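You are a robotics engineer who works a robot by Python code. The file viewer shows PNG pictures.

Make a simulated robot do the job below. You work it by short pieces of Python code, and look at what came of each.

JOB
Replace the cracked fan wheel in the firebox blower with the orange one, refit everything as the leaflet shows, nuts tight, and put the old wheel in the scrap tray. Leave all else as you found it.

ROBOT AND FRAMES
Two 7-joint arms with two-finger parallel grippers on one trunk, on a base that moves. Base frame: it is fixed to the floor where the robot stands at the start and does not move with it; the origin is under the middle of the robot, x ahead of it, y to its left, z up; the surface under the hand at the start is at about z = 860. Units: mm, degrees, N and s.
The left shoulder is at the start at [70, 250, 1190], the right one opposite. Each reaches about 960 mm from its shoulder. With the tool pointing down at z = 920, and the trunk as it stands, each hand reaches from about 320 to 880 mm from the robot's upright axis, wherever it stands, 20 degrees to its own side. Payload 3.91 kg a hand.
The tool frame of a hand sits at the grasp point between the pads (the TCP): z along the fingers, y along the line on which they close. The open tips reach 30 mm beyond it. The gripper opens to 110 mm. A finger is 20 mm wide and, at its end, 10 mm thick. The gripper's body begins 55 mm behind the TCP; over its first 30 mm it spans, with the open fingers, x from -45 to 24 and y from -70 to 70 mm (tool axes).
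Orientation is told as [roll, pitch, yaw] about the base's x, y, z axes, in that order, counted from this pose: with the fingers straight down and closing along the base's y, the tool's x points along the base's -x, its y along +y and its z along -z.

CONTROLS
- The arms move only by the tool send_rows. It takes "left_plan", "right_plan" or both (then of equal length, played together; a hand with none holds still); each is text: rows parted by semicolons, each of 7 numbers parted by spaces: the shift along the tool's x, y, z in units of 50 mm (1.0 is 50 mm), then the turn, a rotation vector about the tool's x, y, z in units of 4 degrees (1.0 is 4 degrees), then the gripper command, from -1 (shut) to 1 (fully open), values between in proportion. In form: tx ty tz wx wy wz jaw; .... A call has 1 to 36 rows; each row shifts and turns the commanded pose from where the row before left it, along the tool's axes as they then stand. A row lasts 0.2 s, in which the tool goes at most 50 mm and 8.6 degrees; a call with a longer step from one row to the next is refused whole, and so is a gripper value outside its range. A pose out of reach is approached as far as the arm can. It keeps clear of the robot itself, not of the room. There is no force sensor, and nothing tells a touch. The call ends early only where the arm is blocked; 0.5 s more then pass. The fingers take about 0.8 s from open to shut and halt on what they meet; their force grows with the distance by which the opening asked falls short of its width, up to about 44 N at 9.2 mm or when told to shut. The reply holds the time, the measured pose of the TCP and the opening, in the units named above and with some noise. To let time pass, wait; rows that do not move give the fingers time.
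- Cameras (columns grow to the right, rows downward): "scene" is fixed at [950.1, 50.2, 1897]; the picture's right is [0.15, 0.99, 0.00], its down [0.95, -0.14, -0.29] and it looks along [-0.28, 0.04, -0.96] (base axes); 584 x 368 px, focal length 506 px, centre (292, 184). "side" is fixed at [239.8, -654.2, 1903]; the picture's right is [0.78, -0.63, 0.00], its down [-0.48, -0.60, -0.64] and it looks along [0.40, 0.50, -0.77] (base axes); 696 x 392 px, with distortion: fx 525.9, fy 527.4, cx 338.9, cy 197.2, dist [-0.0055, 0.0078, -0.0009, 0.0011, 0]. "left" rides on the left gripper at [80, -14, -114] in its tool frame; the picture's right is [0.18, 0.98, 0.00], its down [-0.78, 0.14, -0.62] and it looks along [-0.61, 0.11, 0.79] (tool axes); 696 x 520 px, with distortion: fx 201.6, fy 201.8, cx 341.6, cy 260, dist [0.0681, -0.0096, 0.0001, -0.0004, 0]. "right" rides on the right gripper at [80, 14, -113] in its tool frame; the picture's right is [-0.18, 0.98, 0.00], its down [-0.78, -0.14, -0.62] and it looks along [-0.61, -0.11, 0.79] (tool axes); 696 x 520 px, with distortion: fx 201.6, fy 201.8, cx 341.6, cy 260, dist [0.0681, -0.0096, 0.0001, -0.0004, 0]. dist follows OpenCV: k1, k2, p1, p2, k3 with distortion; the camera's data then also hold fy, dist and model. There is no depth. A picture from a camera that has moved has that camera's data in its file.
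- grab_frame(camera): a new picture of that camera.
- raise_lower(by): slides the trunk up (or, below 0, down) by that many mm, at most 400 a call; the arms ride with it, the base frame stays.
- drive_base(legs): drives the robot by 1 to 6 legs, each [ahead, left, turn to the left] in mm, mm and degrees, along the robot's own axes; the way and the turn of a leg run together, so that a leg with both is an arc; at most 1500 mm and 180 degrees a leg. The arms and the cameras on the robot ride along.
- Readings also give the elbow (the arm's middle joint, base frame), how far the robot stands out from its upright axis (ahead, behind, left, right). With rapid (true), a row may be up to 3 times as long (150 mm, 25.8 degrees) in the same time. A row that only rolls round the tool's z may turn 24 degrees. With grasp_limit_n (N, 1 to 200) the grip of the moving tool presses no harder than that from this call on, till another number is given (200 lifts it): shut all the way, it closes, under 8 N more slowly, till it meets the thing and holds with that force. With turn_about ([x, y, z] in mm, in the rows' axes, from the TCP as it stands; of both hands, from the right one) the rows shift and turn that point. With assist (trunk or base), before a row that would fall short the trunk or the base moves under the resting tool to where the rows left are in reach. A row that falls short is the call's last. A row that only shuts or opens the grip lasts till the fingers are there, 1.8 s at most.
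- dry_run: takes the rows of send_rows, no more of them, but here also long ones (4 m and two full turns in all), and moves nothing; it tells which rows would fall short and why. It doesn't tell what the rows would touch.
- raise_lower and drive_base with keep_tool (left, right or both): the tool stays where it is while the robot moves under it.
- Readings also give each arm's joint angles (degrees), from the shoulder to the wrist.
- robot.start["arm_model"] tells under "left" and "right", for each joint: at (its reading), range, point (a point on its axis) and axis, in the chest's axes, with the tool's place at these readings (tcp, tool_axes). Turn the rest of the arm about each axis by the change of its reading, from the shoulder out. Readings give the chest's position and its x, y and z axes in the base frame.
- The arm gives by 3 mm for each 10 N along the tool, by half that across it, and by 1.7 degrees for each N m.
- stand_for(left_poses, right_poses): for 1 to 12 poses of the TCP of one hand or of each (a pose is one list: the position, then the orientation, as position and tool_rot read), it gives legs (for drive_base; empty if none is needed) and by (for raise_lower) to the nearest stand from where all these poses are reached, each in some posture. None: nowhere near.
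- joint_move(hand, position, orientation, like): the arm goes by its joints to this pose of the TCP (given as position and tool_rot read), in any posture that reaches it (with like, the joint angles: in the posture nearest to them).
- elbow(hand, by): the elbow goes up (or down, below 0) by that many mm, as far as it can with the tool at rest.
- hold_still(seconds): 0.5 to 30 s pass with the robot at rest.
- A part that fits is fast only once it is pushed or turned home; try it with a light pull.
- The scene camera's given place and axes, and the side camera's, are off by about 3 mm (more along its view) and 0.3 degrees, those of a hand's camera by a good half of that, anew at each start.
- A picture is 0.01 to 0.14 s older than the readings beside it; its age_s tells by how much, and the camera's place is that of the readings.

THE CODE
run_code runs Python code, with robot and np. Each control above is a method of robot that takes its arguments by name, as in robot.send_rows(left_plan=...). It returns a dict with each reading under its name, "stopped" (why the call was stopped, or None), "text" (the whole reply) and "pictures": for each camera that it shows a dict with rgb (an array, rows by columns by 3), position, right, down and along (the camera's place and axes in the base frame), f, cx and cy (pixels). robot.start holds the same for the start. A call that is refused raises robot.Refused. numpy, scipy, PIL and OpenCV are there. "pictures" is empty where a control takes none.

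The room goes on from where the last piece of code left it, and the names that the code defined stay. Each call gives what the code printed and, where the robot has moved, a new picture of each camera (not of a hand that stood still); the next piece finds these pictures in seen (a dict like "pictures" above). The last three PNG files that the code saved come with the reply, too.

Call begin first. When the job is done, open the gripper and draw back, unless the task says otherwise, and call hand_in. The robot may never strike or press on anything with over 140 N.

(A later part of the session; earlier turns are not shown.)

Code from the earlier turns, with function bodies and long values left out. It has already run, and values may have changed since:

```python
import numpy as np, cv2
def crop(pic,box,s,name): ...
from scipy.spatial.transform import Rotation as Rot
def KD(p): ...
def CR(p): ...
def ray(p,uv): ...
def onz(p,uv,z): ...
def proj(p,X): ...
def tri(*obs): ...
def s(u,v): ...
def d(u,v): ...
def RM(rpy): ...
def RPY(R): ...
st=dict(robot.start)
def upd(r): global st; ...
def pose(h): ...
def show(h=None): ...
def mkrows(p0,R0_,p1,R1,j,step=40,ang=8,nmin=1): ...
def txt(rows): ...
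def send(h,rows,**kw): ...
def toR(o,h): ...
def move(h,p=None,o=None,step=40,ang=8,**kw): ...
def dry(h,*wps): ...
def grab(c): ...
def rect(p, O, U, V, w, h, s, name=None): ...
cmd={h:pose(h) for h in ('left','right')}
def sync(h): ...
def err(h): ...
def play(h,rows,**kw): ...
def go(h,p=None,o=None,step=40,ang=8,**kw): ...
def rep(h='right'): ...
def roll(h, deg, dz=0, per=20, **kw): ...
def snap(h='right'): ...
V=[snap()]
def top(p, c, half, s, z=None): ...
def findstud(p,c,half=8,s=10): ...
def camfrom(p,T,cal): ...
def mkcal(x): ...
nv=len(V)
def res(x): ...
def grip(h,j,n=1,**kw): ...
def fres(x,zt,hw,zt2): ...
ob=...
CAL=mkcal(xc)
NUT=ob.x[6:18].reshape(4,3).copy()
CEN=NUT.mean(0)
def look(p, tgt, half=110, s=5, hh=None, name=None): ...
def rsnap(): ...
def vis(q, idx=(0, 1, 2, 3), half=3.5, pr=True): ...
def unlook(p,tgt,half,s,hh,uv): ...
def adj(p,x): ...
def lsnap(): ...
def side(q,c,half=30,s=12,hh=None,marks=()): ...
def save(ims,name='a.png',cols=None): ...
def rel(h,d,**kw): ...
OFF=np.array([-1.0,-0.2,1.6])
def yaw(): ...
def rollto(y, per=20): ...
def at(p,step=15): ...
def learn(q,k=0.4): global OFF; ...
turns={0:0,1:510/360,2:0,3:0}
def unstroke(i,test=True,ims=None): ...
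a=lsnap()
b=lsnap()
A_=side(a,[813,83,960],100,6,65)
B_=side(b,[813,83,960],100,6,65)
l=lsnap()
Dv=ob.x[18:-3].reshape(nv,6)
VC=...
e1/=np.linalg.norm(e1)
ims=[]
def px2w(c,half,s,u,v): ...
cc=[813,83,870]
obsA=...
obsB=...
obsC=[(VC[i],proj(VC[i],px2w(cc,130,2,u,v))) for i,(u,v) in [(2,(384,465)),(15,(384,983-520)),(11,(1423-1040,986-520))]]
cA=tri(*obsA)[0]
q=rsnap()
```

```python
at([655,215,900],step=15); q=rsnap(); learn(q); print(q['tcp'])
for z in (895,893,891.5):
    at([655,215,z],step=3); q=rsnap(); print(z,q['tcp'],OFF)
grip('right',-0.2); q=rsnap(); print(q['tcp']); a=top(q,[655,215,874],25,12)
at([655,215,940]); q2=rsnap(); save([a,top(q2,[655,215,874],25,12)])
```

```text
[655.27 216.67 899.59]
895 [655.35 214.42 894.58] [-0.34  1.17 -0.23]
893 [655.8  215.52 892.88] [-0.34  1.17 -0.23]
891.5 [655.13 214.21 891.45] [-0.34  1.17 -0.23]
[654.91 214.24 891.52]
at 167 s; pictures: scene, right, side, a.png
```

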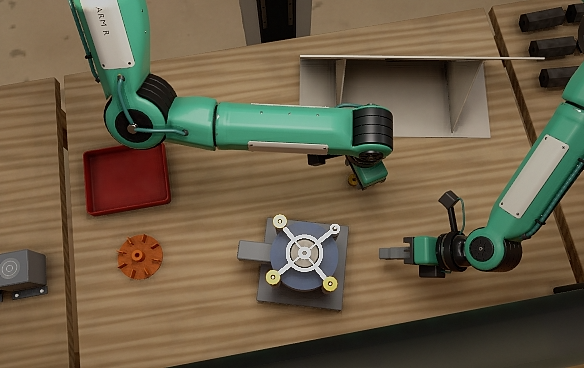

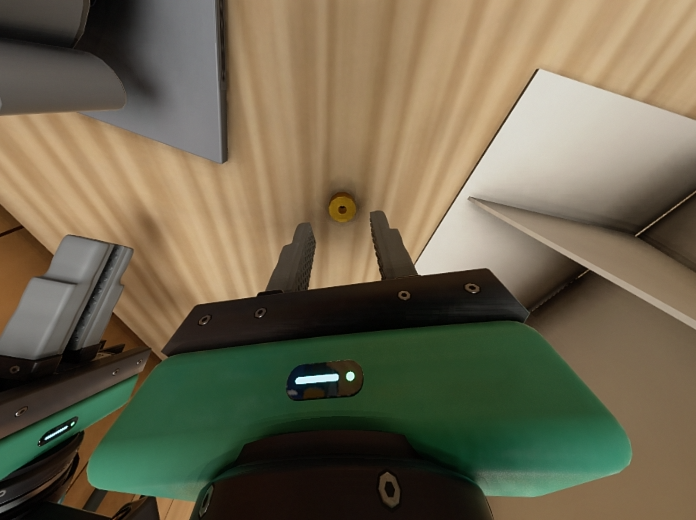

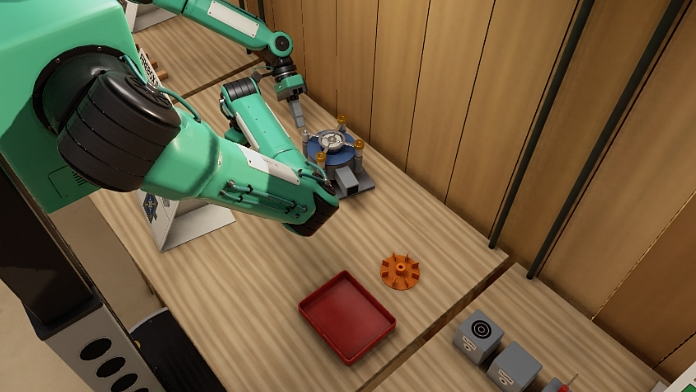

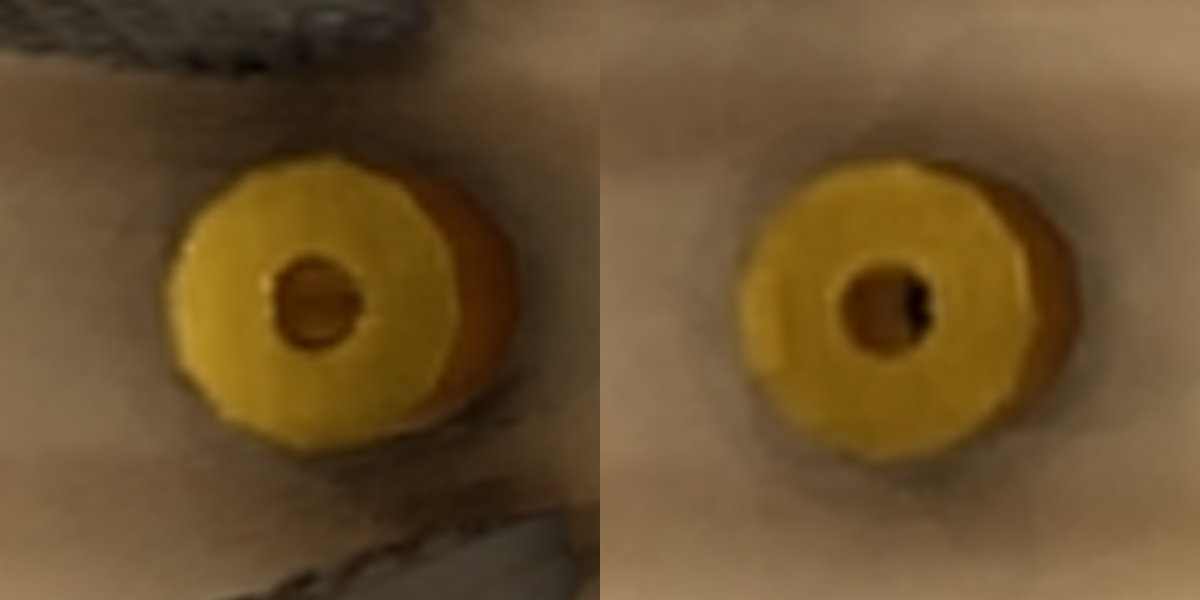

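```python
NB=998.0; PARK={1:(655,215),3:(655,165),0:(655,115),2:(655,65)}
def unscrew(i):
    p=cmd['right'][0]; at([p[0],p[1],1075],step=40); rollto(105); at([*NUT[i,:2],1075],step=40); at([*NUT[i,:2],1052]); q=vis(rsnap()); learn(q,0.7)
    ims=[]; free=False
    for k in range(8):
        if unstroke(i,turns[i]>3.5,ims): free=True; break
    ims.append(side(lsnap(),[*NUT[i,:2],1010],22,7))
    if free:
        rel('right',[0,0,5],step=5); ims.append(side(lsnap(),[*NUT[i,:2],1010],22,7))
    save(ims,cols=4); rep(); return free
unscrew(3)
```

```text
vis [(0, 0.94), (3, 0.96)] corr [-1.14  0.7   1.43] res [ 0.1  0.1  0.  -0. ] tcp [ 847.71   22.89 1054.54]
nut 3 turns 0.75 e [-0.35 -1.57 -0.45] w 24.5 24.5 pull dz 0.0 t 177.7
nut 3 turns 1.50 e [-0.8  -1.95 -2.44] w 24.4 24.4 pull dz 0.0 t 187.5
nut 3 turns 2.25 e [-0.74 -1.17 -0.54] w 24.6 24.6 pull dz 0.0 t 197.5
nut 3 turns 3.00 e [-0.07 -1.48 -1.09] w 24.7 24.7 pull dz 0.0 t 207.1
nut 3 turns 3.75 e [0.15 0.89 0.53] w 24.3 24.2 pull dz 0.0 t 217.2
nut 3 turns 4.50 e [-0.13  0.17  0.26] w 24.1 24.1 pull dz 3.1 t 227.6
right cmd [ 848.66   23.66 1044.3 ] [ 0.  0. 15.] err [-1.46  0.84  0.3 ] [ 0.27 -0.24 -0.6 ] w 24.1 q [73.2, 24.7, -100.4, 85.7, -105.0, 71.4, -129.5] t 228.1
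at 228 s; pictures: scene, right, side, a.png
```

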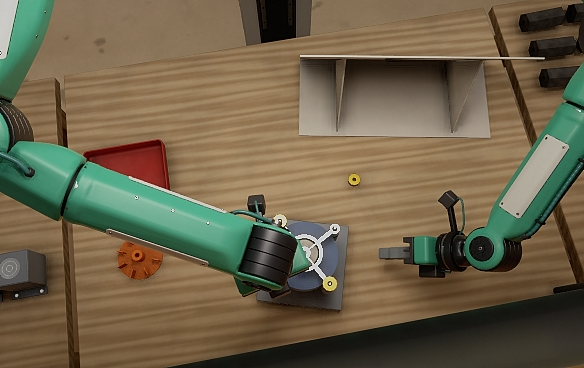

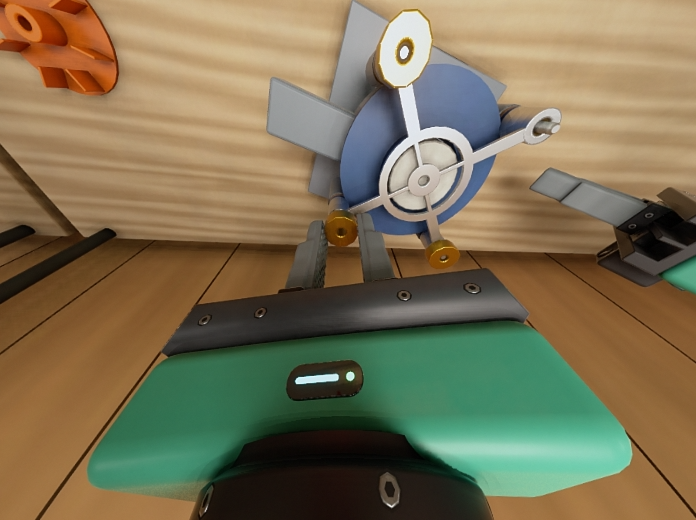

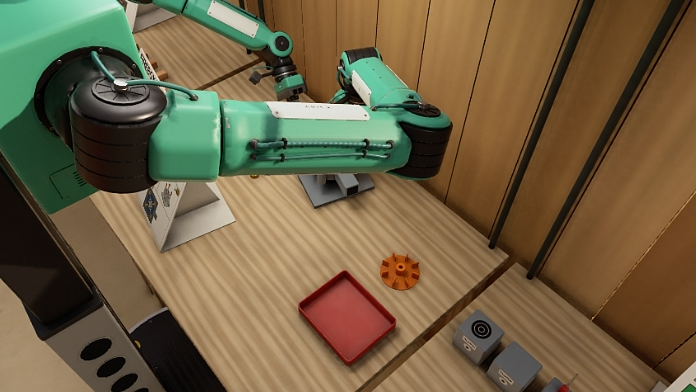

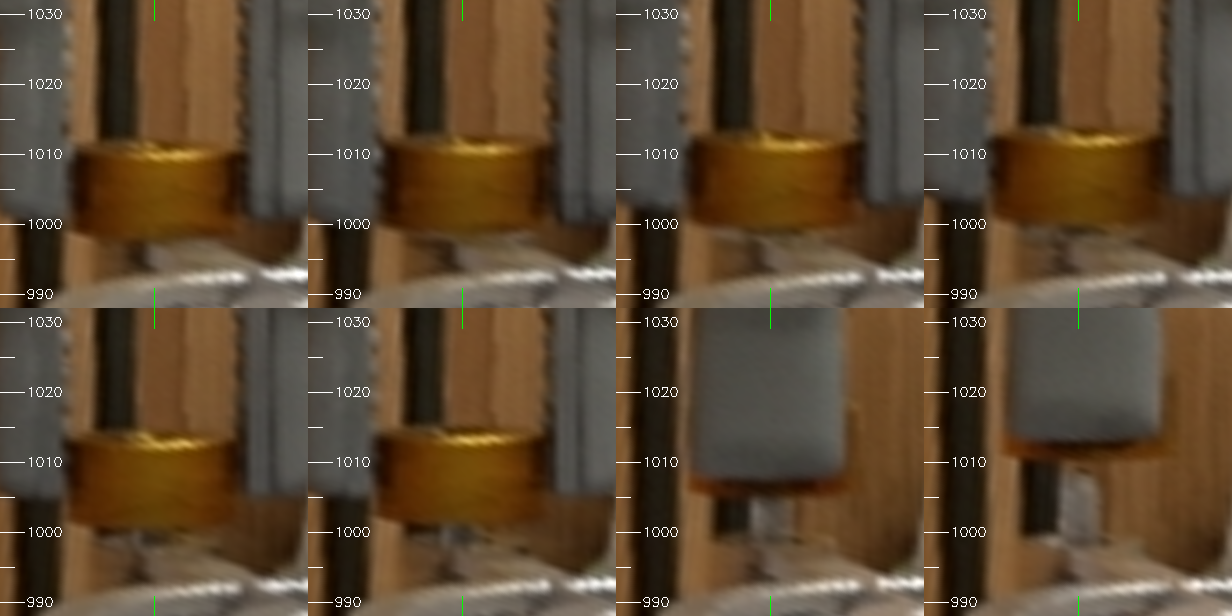

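```python
def parknut(i,z0=893):
    p=cmd['right'][0]; rel('right',[0,0,1075-p[2]],step=15); rollto(105)
    at([*PARK[i],1075],step=40); at([*PARK[i],915],step=40); at([*PARK[i],900]); learn(rsnap(),0.6)
    for z in (z0+2,z0,z0-1.5):
        at([*PARK[i],z],step=3); print(z,rsnap()['tcp'])
    grip('right',-0.2); q=rsnap(); print('open',q['tcp']); at([*PARK[i],940]); q2=rsnap()
    save([top(q,[*PARK[i],874],25,8),top(q2,[*PARK[i],874],25,8)],'b.png')
parknut(3); unscrew(0)
```

```text
895 [654.99 165.43 894.92]
893 [654.94 165.33 894.32]
891.5 [654.89 165.43 894.02]
open [655.04 165.93 892.77]
 vis [(0, 0.88)] corr [1.24 0.54 0.21] res [-0.1  0. ] tcp [ 753.72   48.98 1052.13]
nut 0 turns 0.75 e [-2.75 -0.78  0.62] w 24.8 24.8 pull dz 0.0 t 250.4
nut 0 turns 1.50 e [-0.6  -1.41  1.48] w 24.1 24.2 pull dz 0.0 t 260.3
nut 0 turns 2.25 e [-0.02 -0.43 -0.73] w 24.7 24.7 pull dz 0.0 t 270.0
nut 0 turns 3.00 e [ 0.29 -0.8   0.05] w 24.6 24.6 pull dz 0.0 t 279.4
nut 0 turns 3.75 e [-0.17 -0.77 -0.06] w 24.7 24.4 pull dz 0.0 t 288.9
nut 0 turns 4.50 e [-0.45 -0.35  0.41] w 24.6 24.5 pull dz 5.7 t 299.3
right cmd [ 753.39   47.73 1044.42] [ 0.  0. 15.] err [-0.39  0.67  0.38] [-0.08  0.29 -1.  ] w 24.5 q [80.1, 23.7, -113.3, 101.1, -105.4, 65.6, -111.4] t 299.9
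at 300 s; pictures: scene, right, side, b.png, a.png
```

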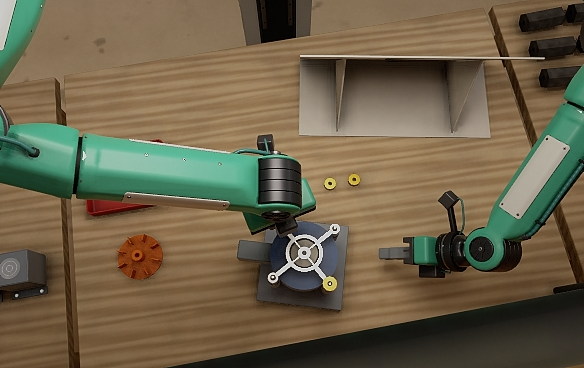

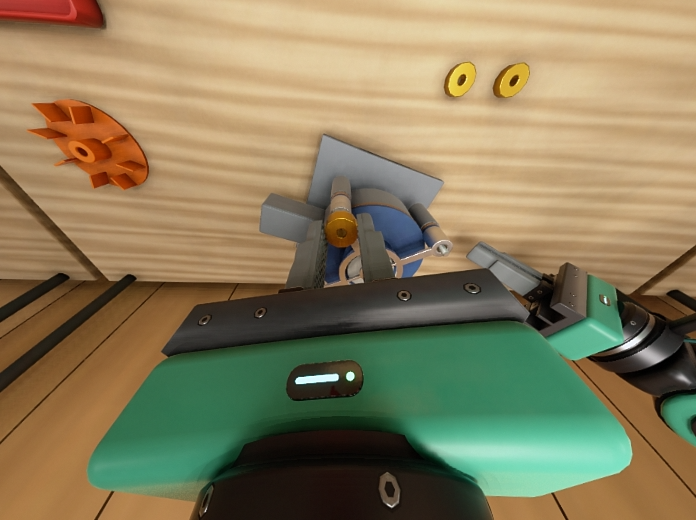

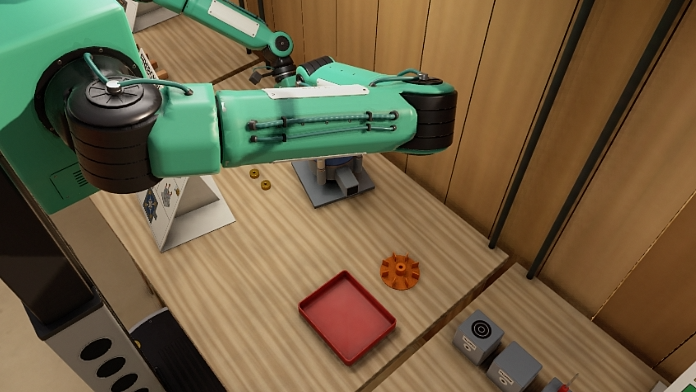

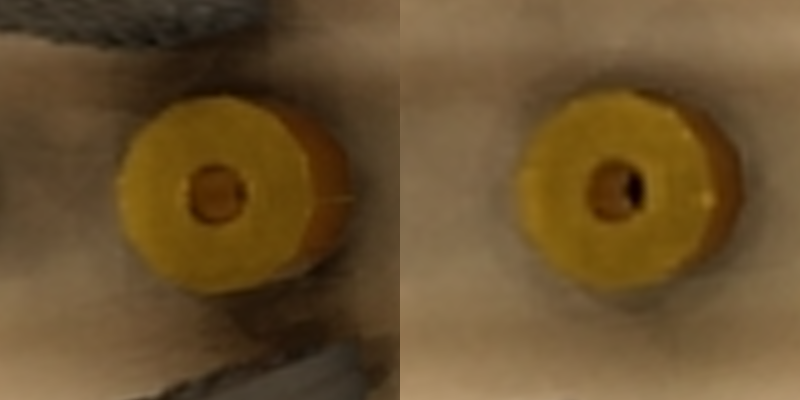

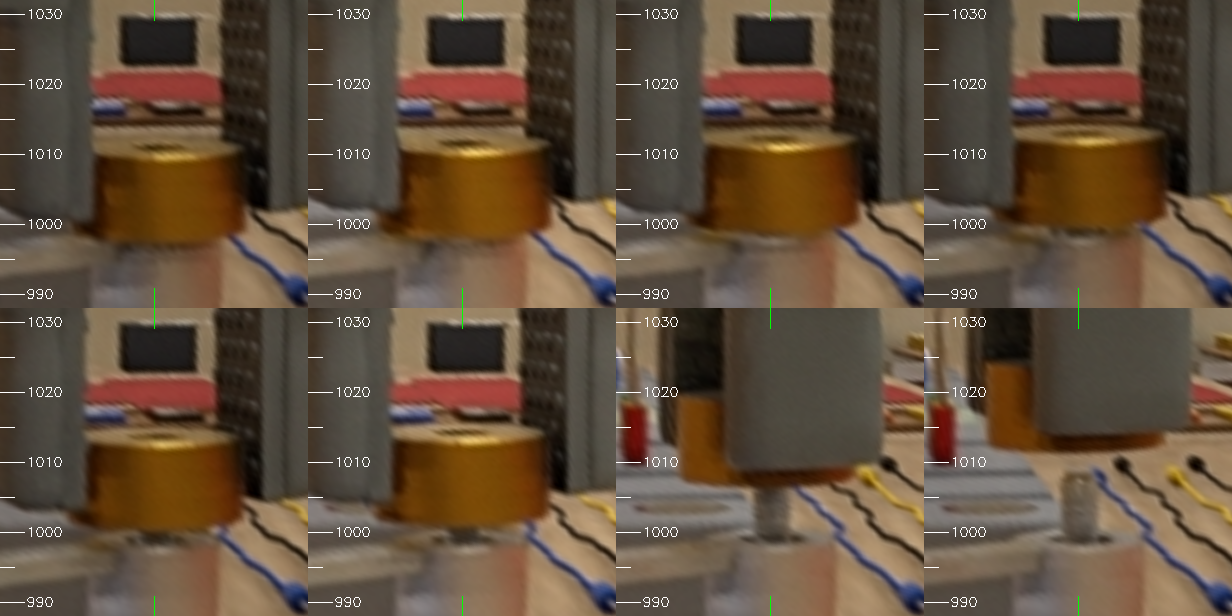

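```python
TZ=861.7
parknut(0,895); unscrew(2)
```

```text
897 [655.57 115.63 896.76]
895 [655.97 115.03 895.26]
893.5 [655.02 116.33 893.11]
open [655.27 116.08 893.41]
 vis [(2, 0.91), (3, 0.57)] corr [-1.55 -0.45  1.51] res [-0.4  0.   0.3  0. ] tcp [ 872.3   113.8  1052.96]
nut 2 turns 0.75 e [ 2.43  0.03 -1.56] w 24.4 24.3 pull dz 0.0 t 321.4
nut 2 turns 1.50 e [ 1.23 -2.45 -0.76] w 24.5 24.5 pull dz 0.0 t 331.0
nut 2 turns 2.25 e [-0.28  0.32  0.15] w 24.4 24.4 pull dz 0.0 t 340.9
nut 2 turns 3.00 e [0.15 1.28 0.36] w 24.7 24.7 pull dz 0.0 t 350.8
nut 2 turns 3.75 e [ 0.8   0.86 -0.3 ] w 24.5 24.4 pull dz 0.0 t 360.0
nut 2 turns 4.50 e [0.47 0.67 0.72] w 24.3 24.2 pull dz 4.9 t 370.0
right cmd [ 872.4   119.07 1043.94] [ 0.  0. 15.] err [ 0.9  -1.97  0.16] [ 0.1   0.02 -1.7 ] w 24.2 q [75.9, 10.4, -104.2, 72.1, -98.8, 69.8, -128.4] t 370.6
at 371 s; pictures: scene, right, side, b.png, a.png
```

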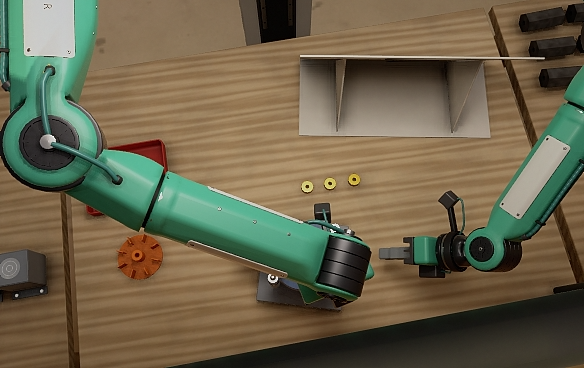

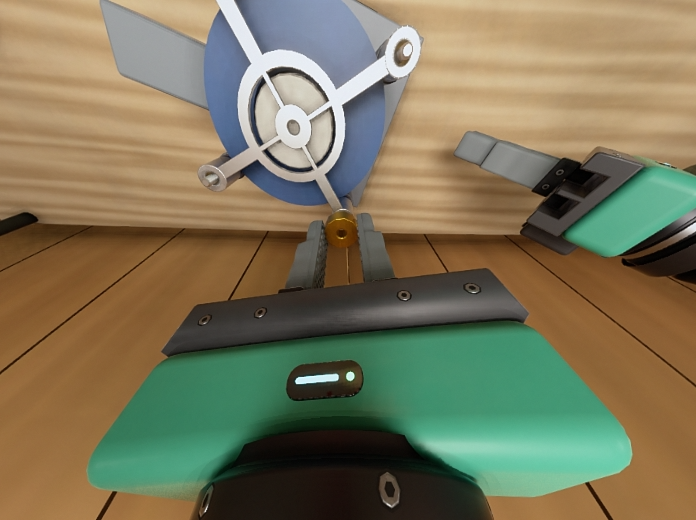

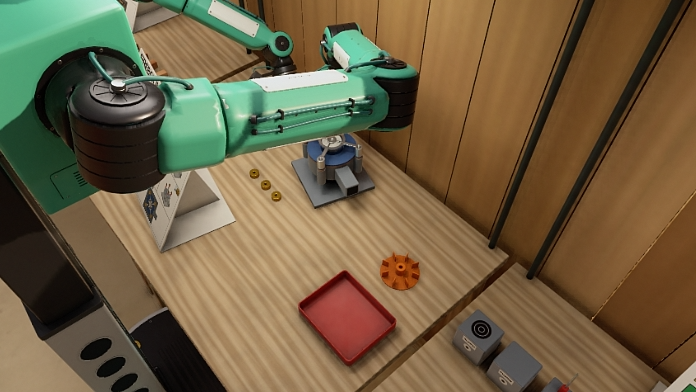

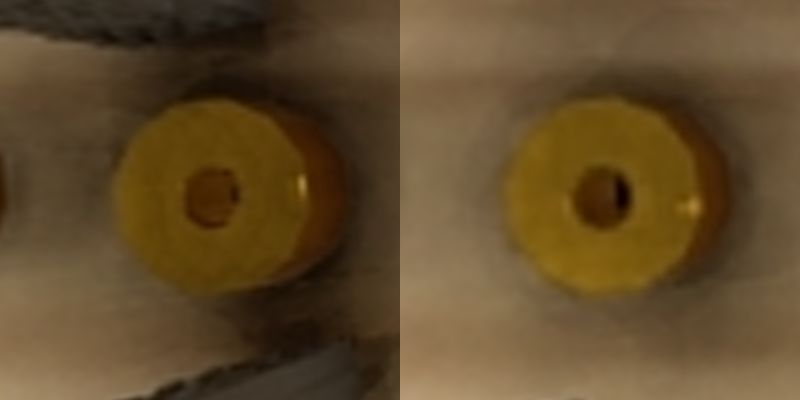

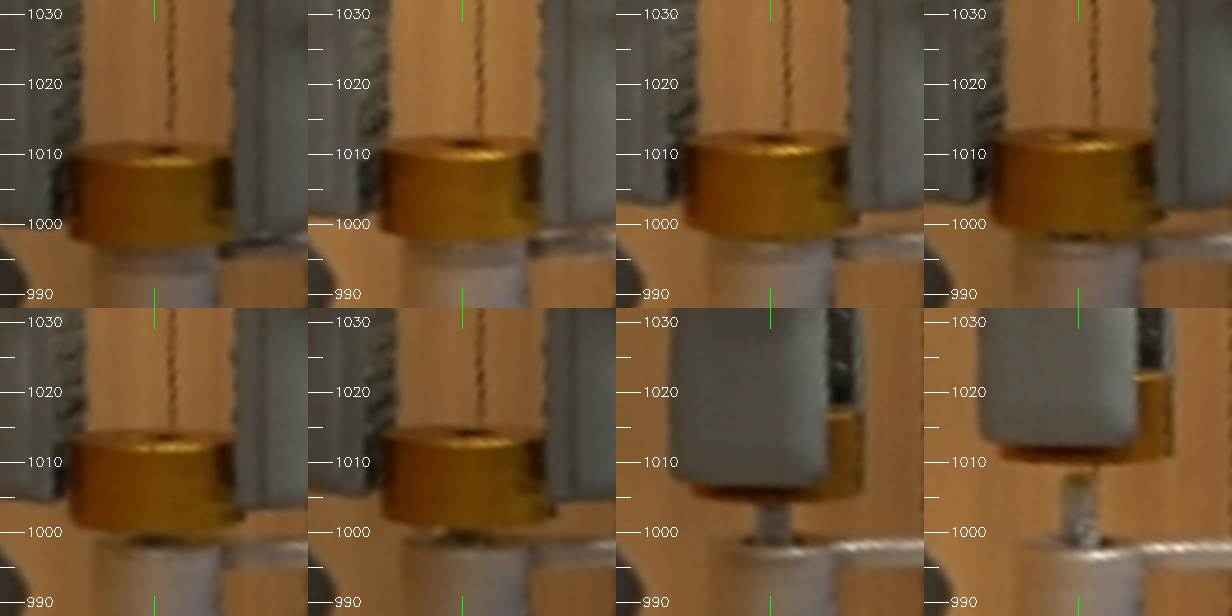

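```python
parknut(2,894.5); rep()
at([655,65,1075],step=40); rollto(345); grip('right',0.5); at([*CEN[:2],1075],step=40); at([*CEN[:2],1055]); rep()
q=rsnap(); print(q['tcp'])
def ring(im,c,half,s,cen,rs,col=(0,255,0)):
    im=im.copy()
    u=(c[1]+half-cen[1])*s; v=(c[0]+half-cen[0])*s
    for r in rs: cv2.circle(im,(int(round(u*8)),int(round(v*8))),int(round(r*s*8)),col,1,cv2.LINE_AA,3)
    return im
c=[*CEN[:2],998]; im=top(q,c,85,7); im=ring(im,c,85,7,CEN,[30]); 
for n in NUT: im=ring(im,c,85,7,n,[9.5])
save([im],'a.png'); save([side(lsnap(),[*CEN[:2],985],100,7,45)],'c.png')
```

```text
896.5 [654.61  66.36 895.95]
894.5 [654.58  66.43 895.98]
893.0 [654.58  66.28 895.93]
open [655.04  66.   893.62]
right cmd [656.12  62.13 939.64] [  0.   0. 105.] err [0.58 4.47 0.76] [ 0.1   0.02 -1.2 ] w 44.3 q [53.1, 24.7, -100.2, 102.6, -130.0, 74.8, 162.8] t 381.8
right cmd [ 813.9    80.08 1054.64] [  0.   0. -15.] err [ 1.   -1.28  1.56] [ 0.1  -0.03 -1.3 ] w 82.2 q [88.0, 15.0, -120.7, 89.3, -92.2, 58.5, -88.1] t 390.0
[ 815.32   78.68 1055.84]
at 390 s; pictures: scene, right, side, b.png, a.png, c.png
```

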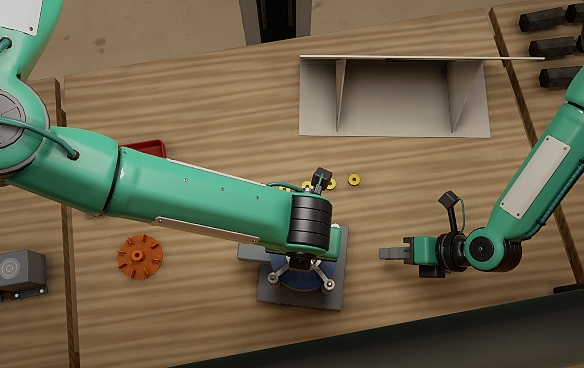

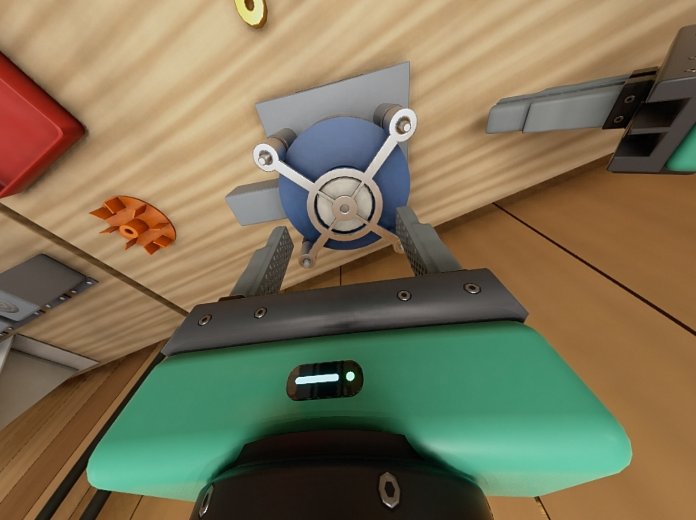

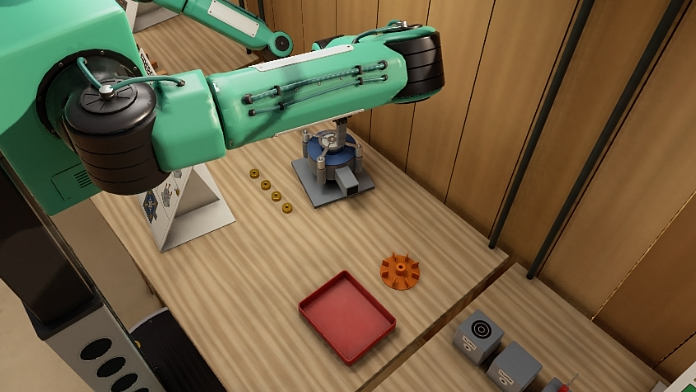

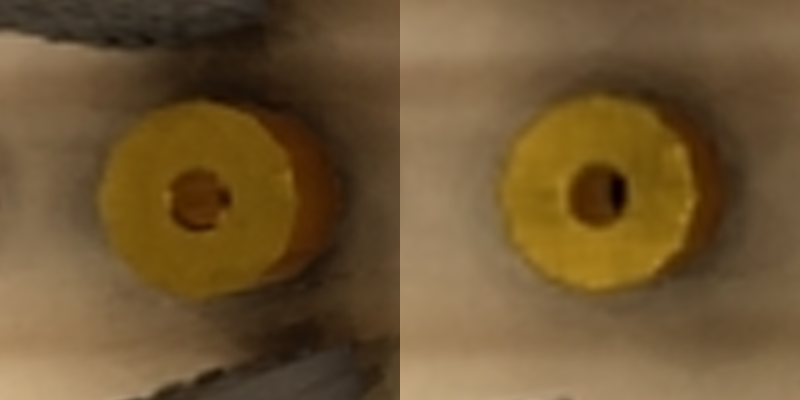

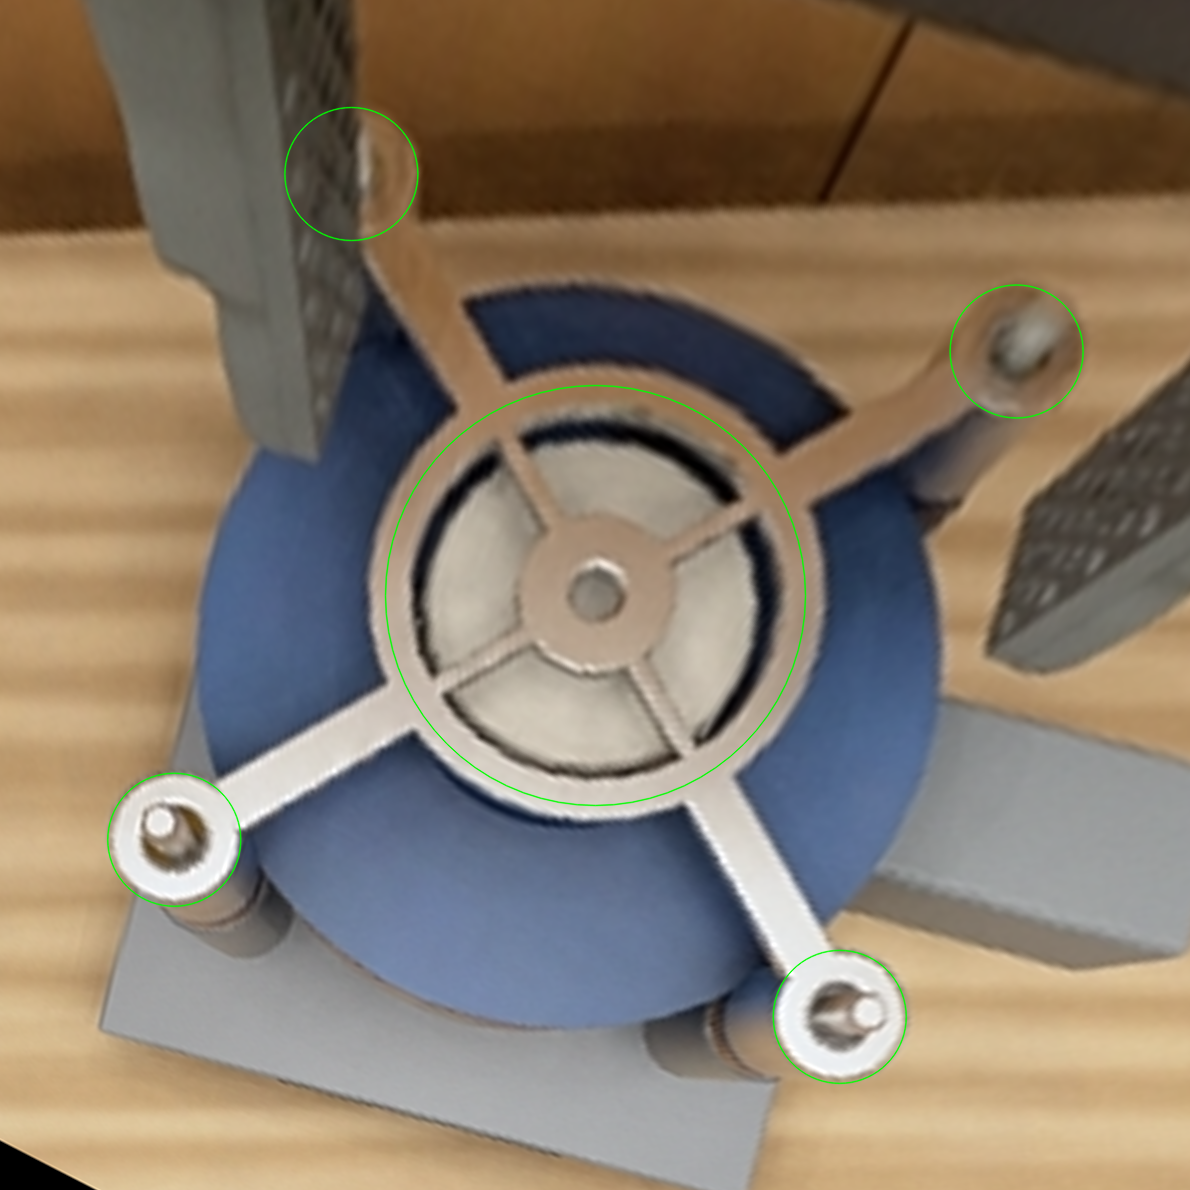

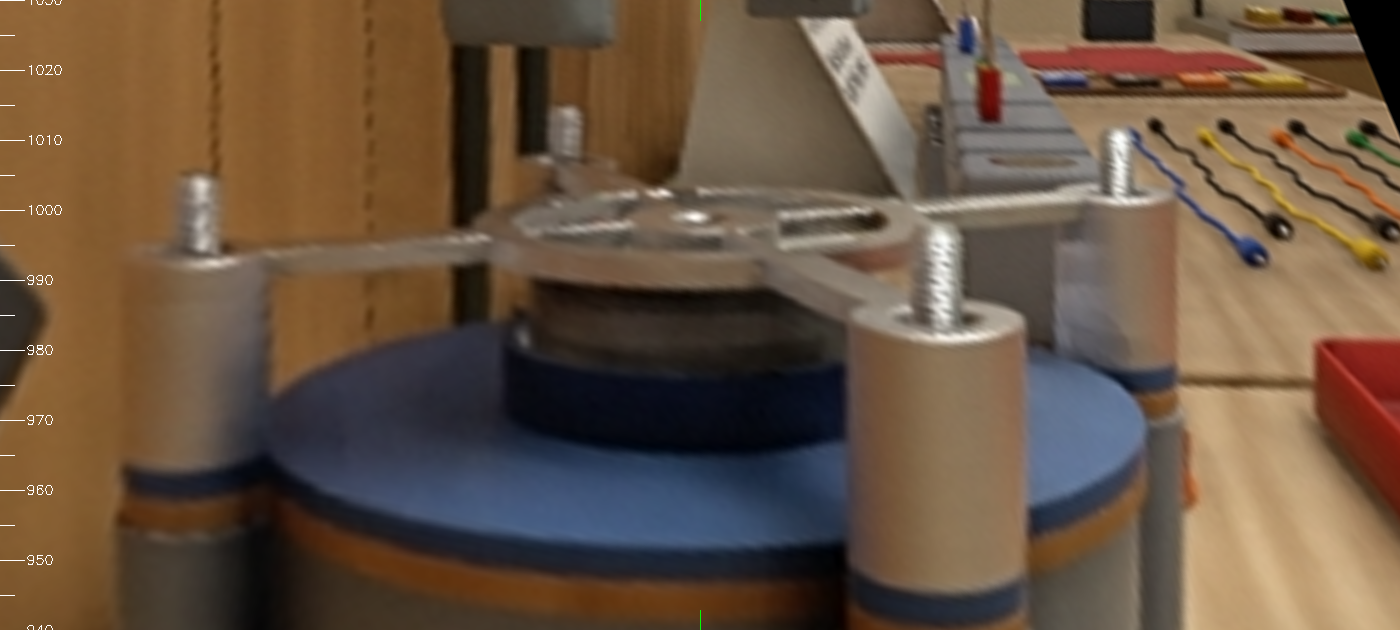

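```python
def resync(q=None):
    global OFF
    q=q or rsnap(); cmd['right']=(q['tcp'].copy(),q['R'].copy()); OFF=np.zeros(3); return q
def fine(p,y=None,n=3,tol=0.8,step=15,pr=True):
    # go there, then trim by the readings
    p=np.array(p,float); y=yaw() if y is None else y
    go('right',p-OFF,[0,0,y],step=step)
    for k in range(n):
        q=rsnap(); e=q['tcp']-p; er=Rot.from_matrix(q['R']@RM([0,0,y]).T).as_rotvec(degrees=True)
        if np.abs(e).max()<tol and np.abs(er).max()<0.35: break
        if k==n-1: break
        cmd['right']=(p+0.8*e,Rot.from_rotvec(0.8*er,degrees=True).as_matrix()@RM([0,0,y])); OFF[:]=0
        go('right',p,[0,0,y])
    if pr: print('fine',p,'e',e,'er',er,'k',k)
    return q
YB=-14.9
resync(q); q=fine([*CEN[:2],1040],YB); q=fine([*CEN[:2],1018],YB)
def over(q,z,rs=(),rn=(),half=85,s=7,cen=None):
    cen=CEN if cen is None else cen
    c=[cen[0],cen[1],z]; im=top(q,c,half,s); im=ring(im,c,half,s,cen,rs)
    for n in NUT: im=ring(im,c,half,s,n-CEN+np.array([cen[0],cen[1],0]),rn)
    return im
save([over(q,998,[32.3],[9.5])]); save([side(lsnap(),[*CEN[:2],985],100,7,45)],'c.png')
```

```text
fine [ 812.78   82.95 1040.  ] e [0.17 0.48 0.33] er [ 0.03  0.1  -0.1 ] k 1
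fine [ 812.78   82.95 1018.  ] e [-0.48 -1.07  0.58] er [ 0.03  0.1  -0.1 ] k 2
at 393 s; pictures: scene, right, side, a.png, c.png
```

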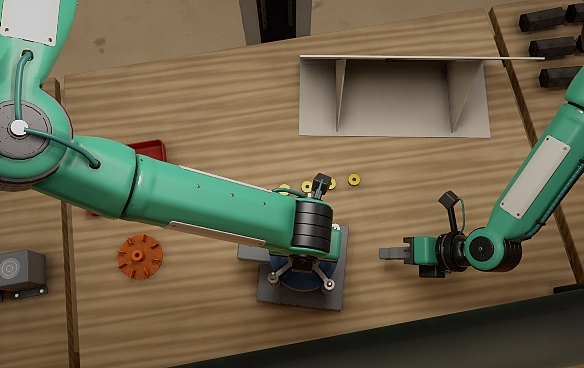

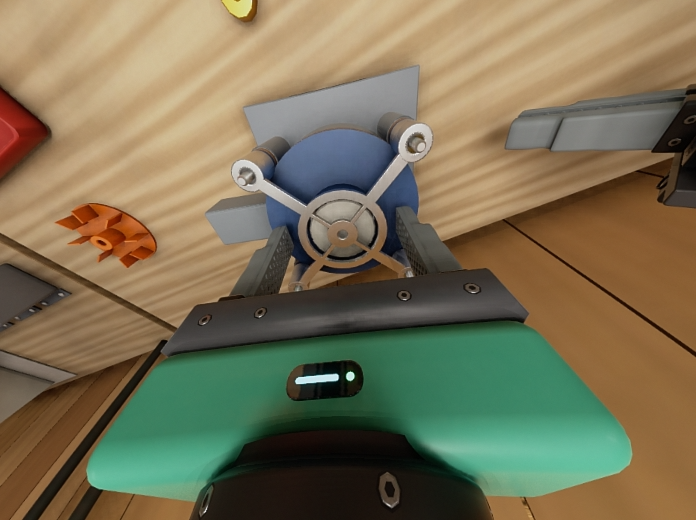

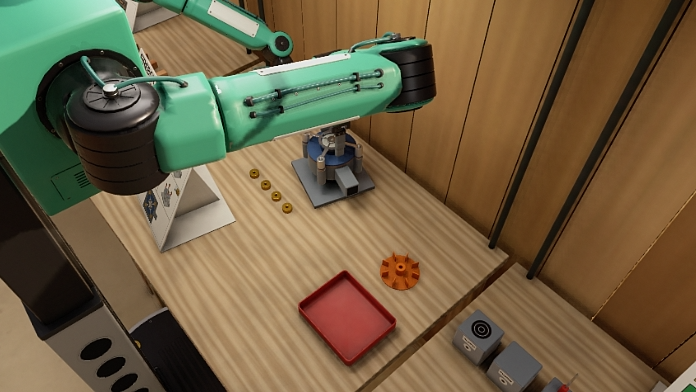

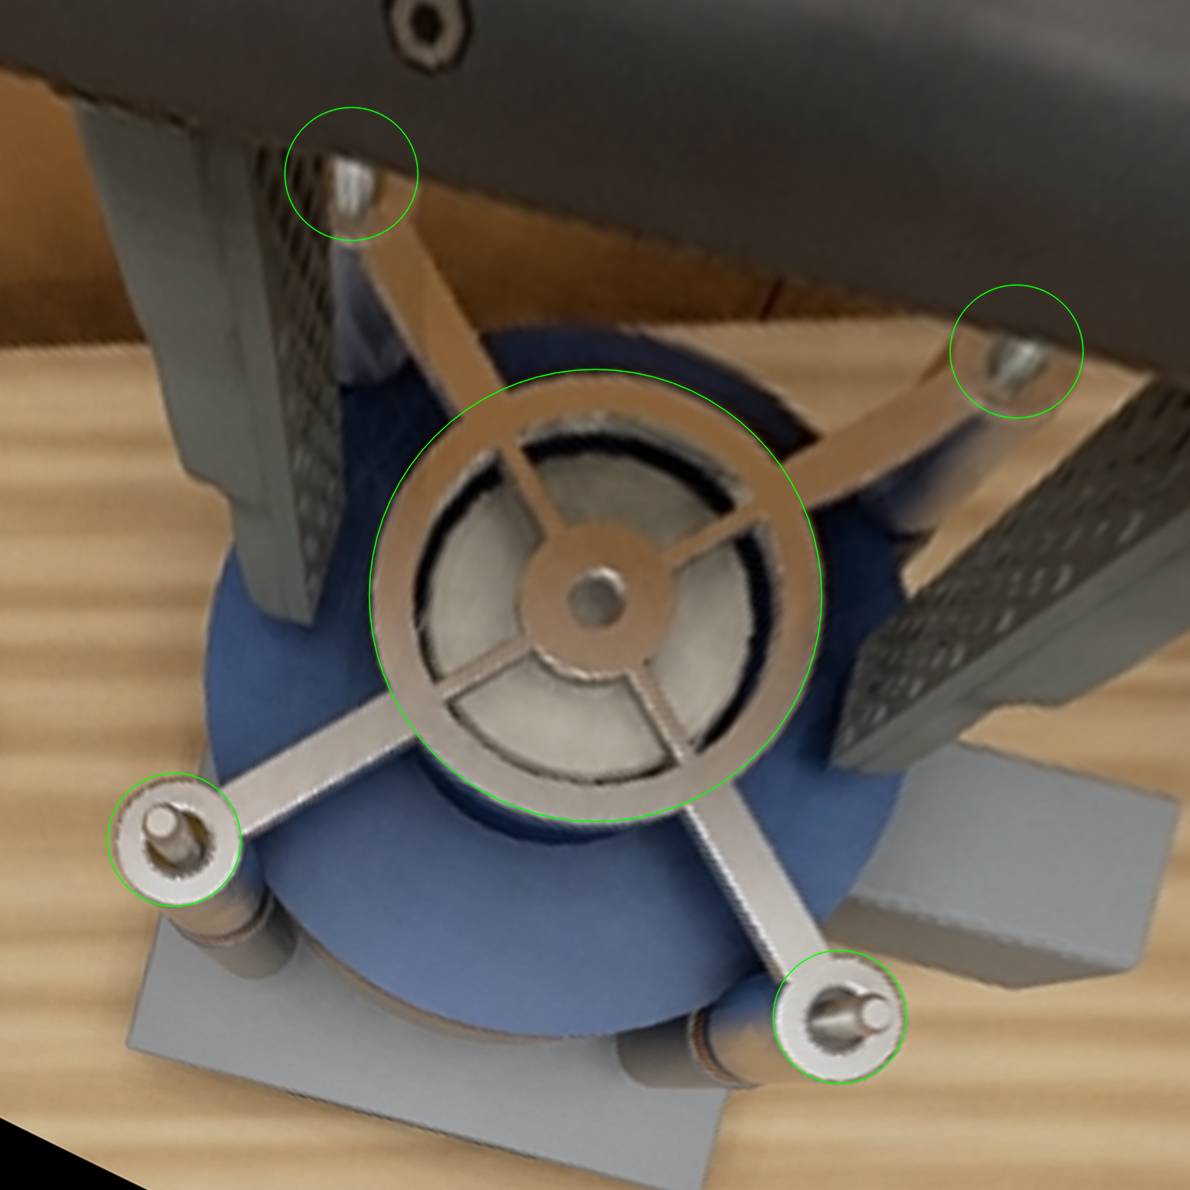

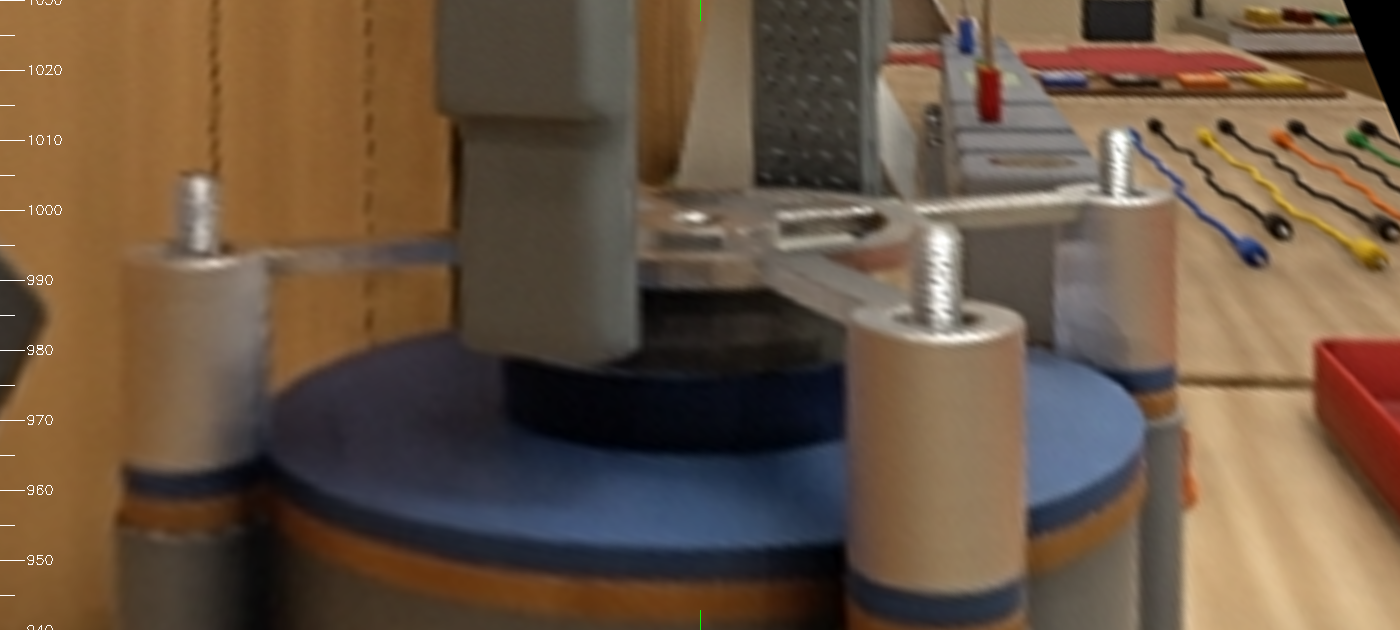

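```python
grip('right',-1); rep(); G0=rsnap(); print(G0['tcp'])
ims=[]
for dz in (5,12,26):
    rel('right',[0,0,dz],step=3); ims.append(side(lsnap(),[*CEN[:2],1000],100,6,42)); print(rsnap()['tcp'],st['right_gripper_width'])
save(ims,cols=1); G1=rsnap()
```

```text
right cmd [ 812.78   82.95 1018.  ] [  0.    0.  -14.9] err [-0.18 -0.85  0.5 ] [-0.05 -0.19 -0.1 ] w 65.3 q [84.4, 13.2, -121.9, 86.1, -94.5, 56.6, -89.1] t 394.4
[ 812.74   81.95 1018.34]
[ 811.12   82.83 1022.23] 65.3
[ 812.47   82.08 1035.03] 65.3
[ 811.57   82.58 1060.43] 65.3
at 398 s; pictures: scene, right, side, a.png
```

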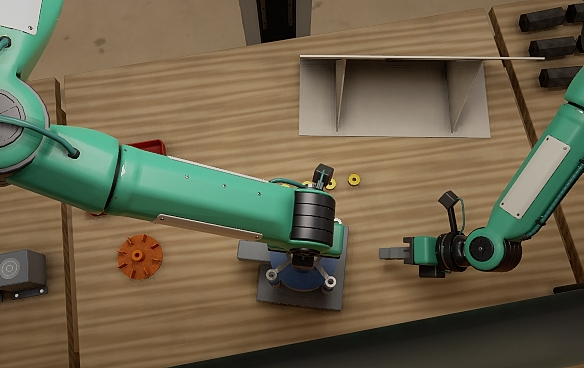

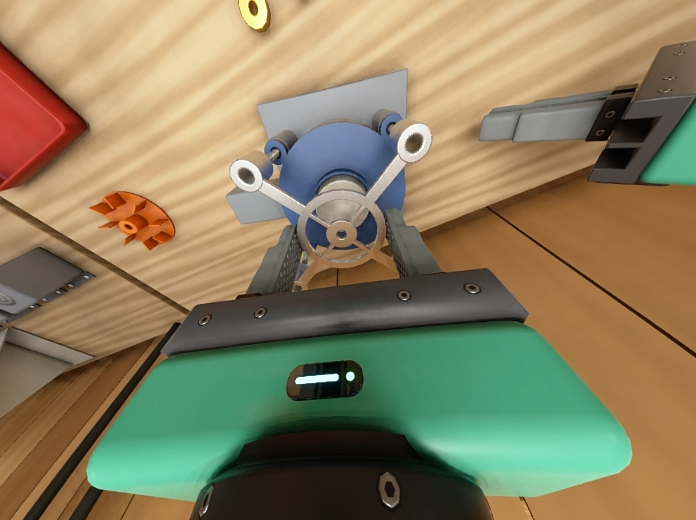

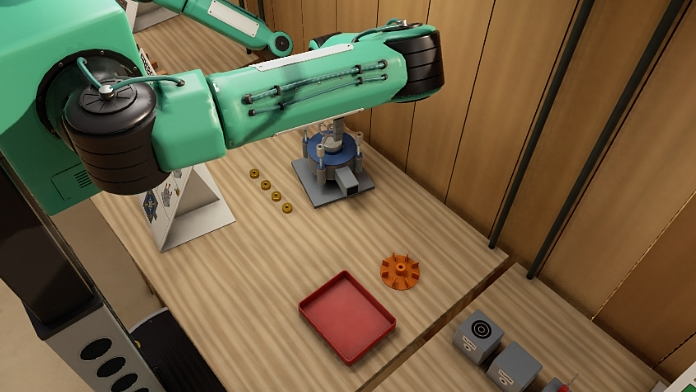

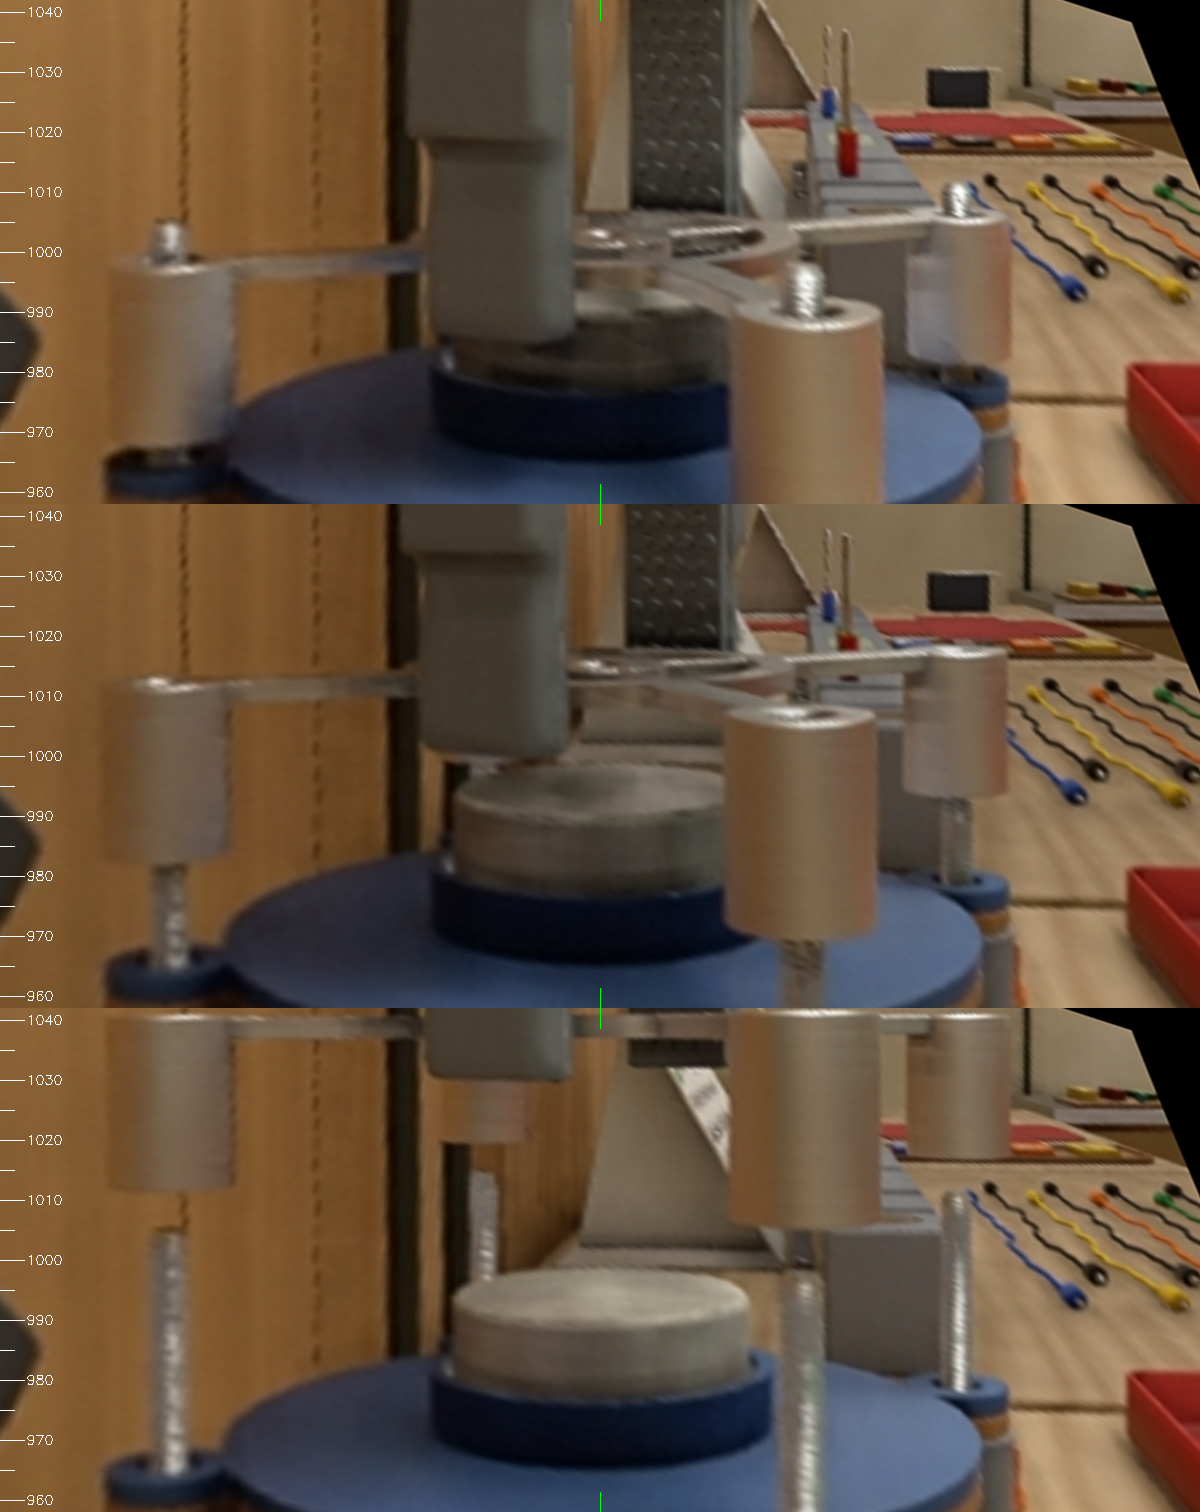

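```python
SP={'guard':(885,-265),'cover':(880,-115),'filter':(715,-125),'gasket':(600,-60)}
rel('right',[0,0,25],step=15); at([*SP['guard'],1085],step=35); at([*SP['guard'],940],step=30); q=fine([*SP['guard'],920],YB)
a=over(q,TZ+26+920-908,[32.3],[9.5],s=4,half=100,cen=SP['guard'])
for z in (911,908.5,907):
    at([*SP['guard'],z],step=3); print(z,rsnap()['tcp'])
grip('right',0.5); at([*SP['guard'],960]); q=rsnap(); rep()
save([a,over(q,TZ+26,[32.3],[9.5],s=4,half=100,cen=SP['guard'])])
```

```text
fine [ 885. -265.  920.] e [-0.01  0.3  -0.63] er [-0.03 -0.1   0.4 ] k 2
911 [ 885.69 -263.55  910.42]
908.5 [ 884.89 -264.3   908.37]
907 [ 885.04 -265.6   906.32]
right cmd [ 885. -265.  960.] [  0.    0.  -14.9] err [-0.7  0.  -0.7] [-0.03 -0.1   0.4 ] w 82.0 q [76.3, 40.9, -120.2, 68.8, -85.9, 49.5, -136.1] t 409.9
at 410 s; pictures: scene, right, side, a.png
```

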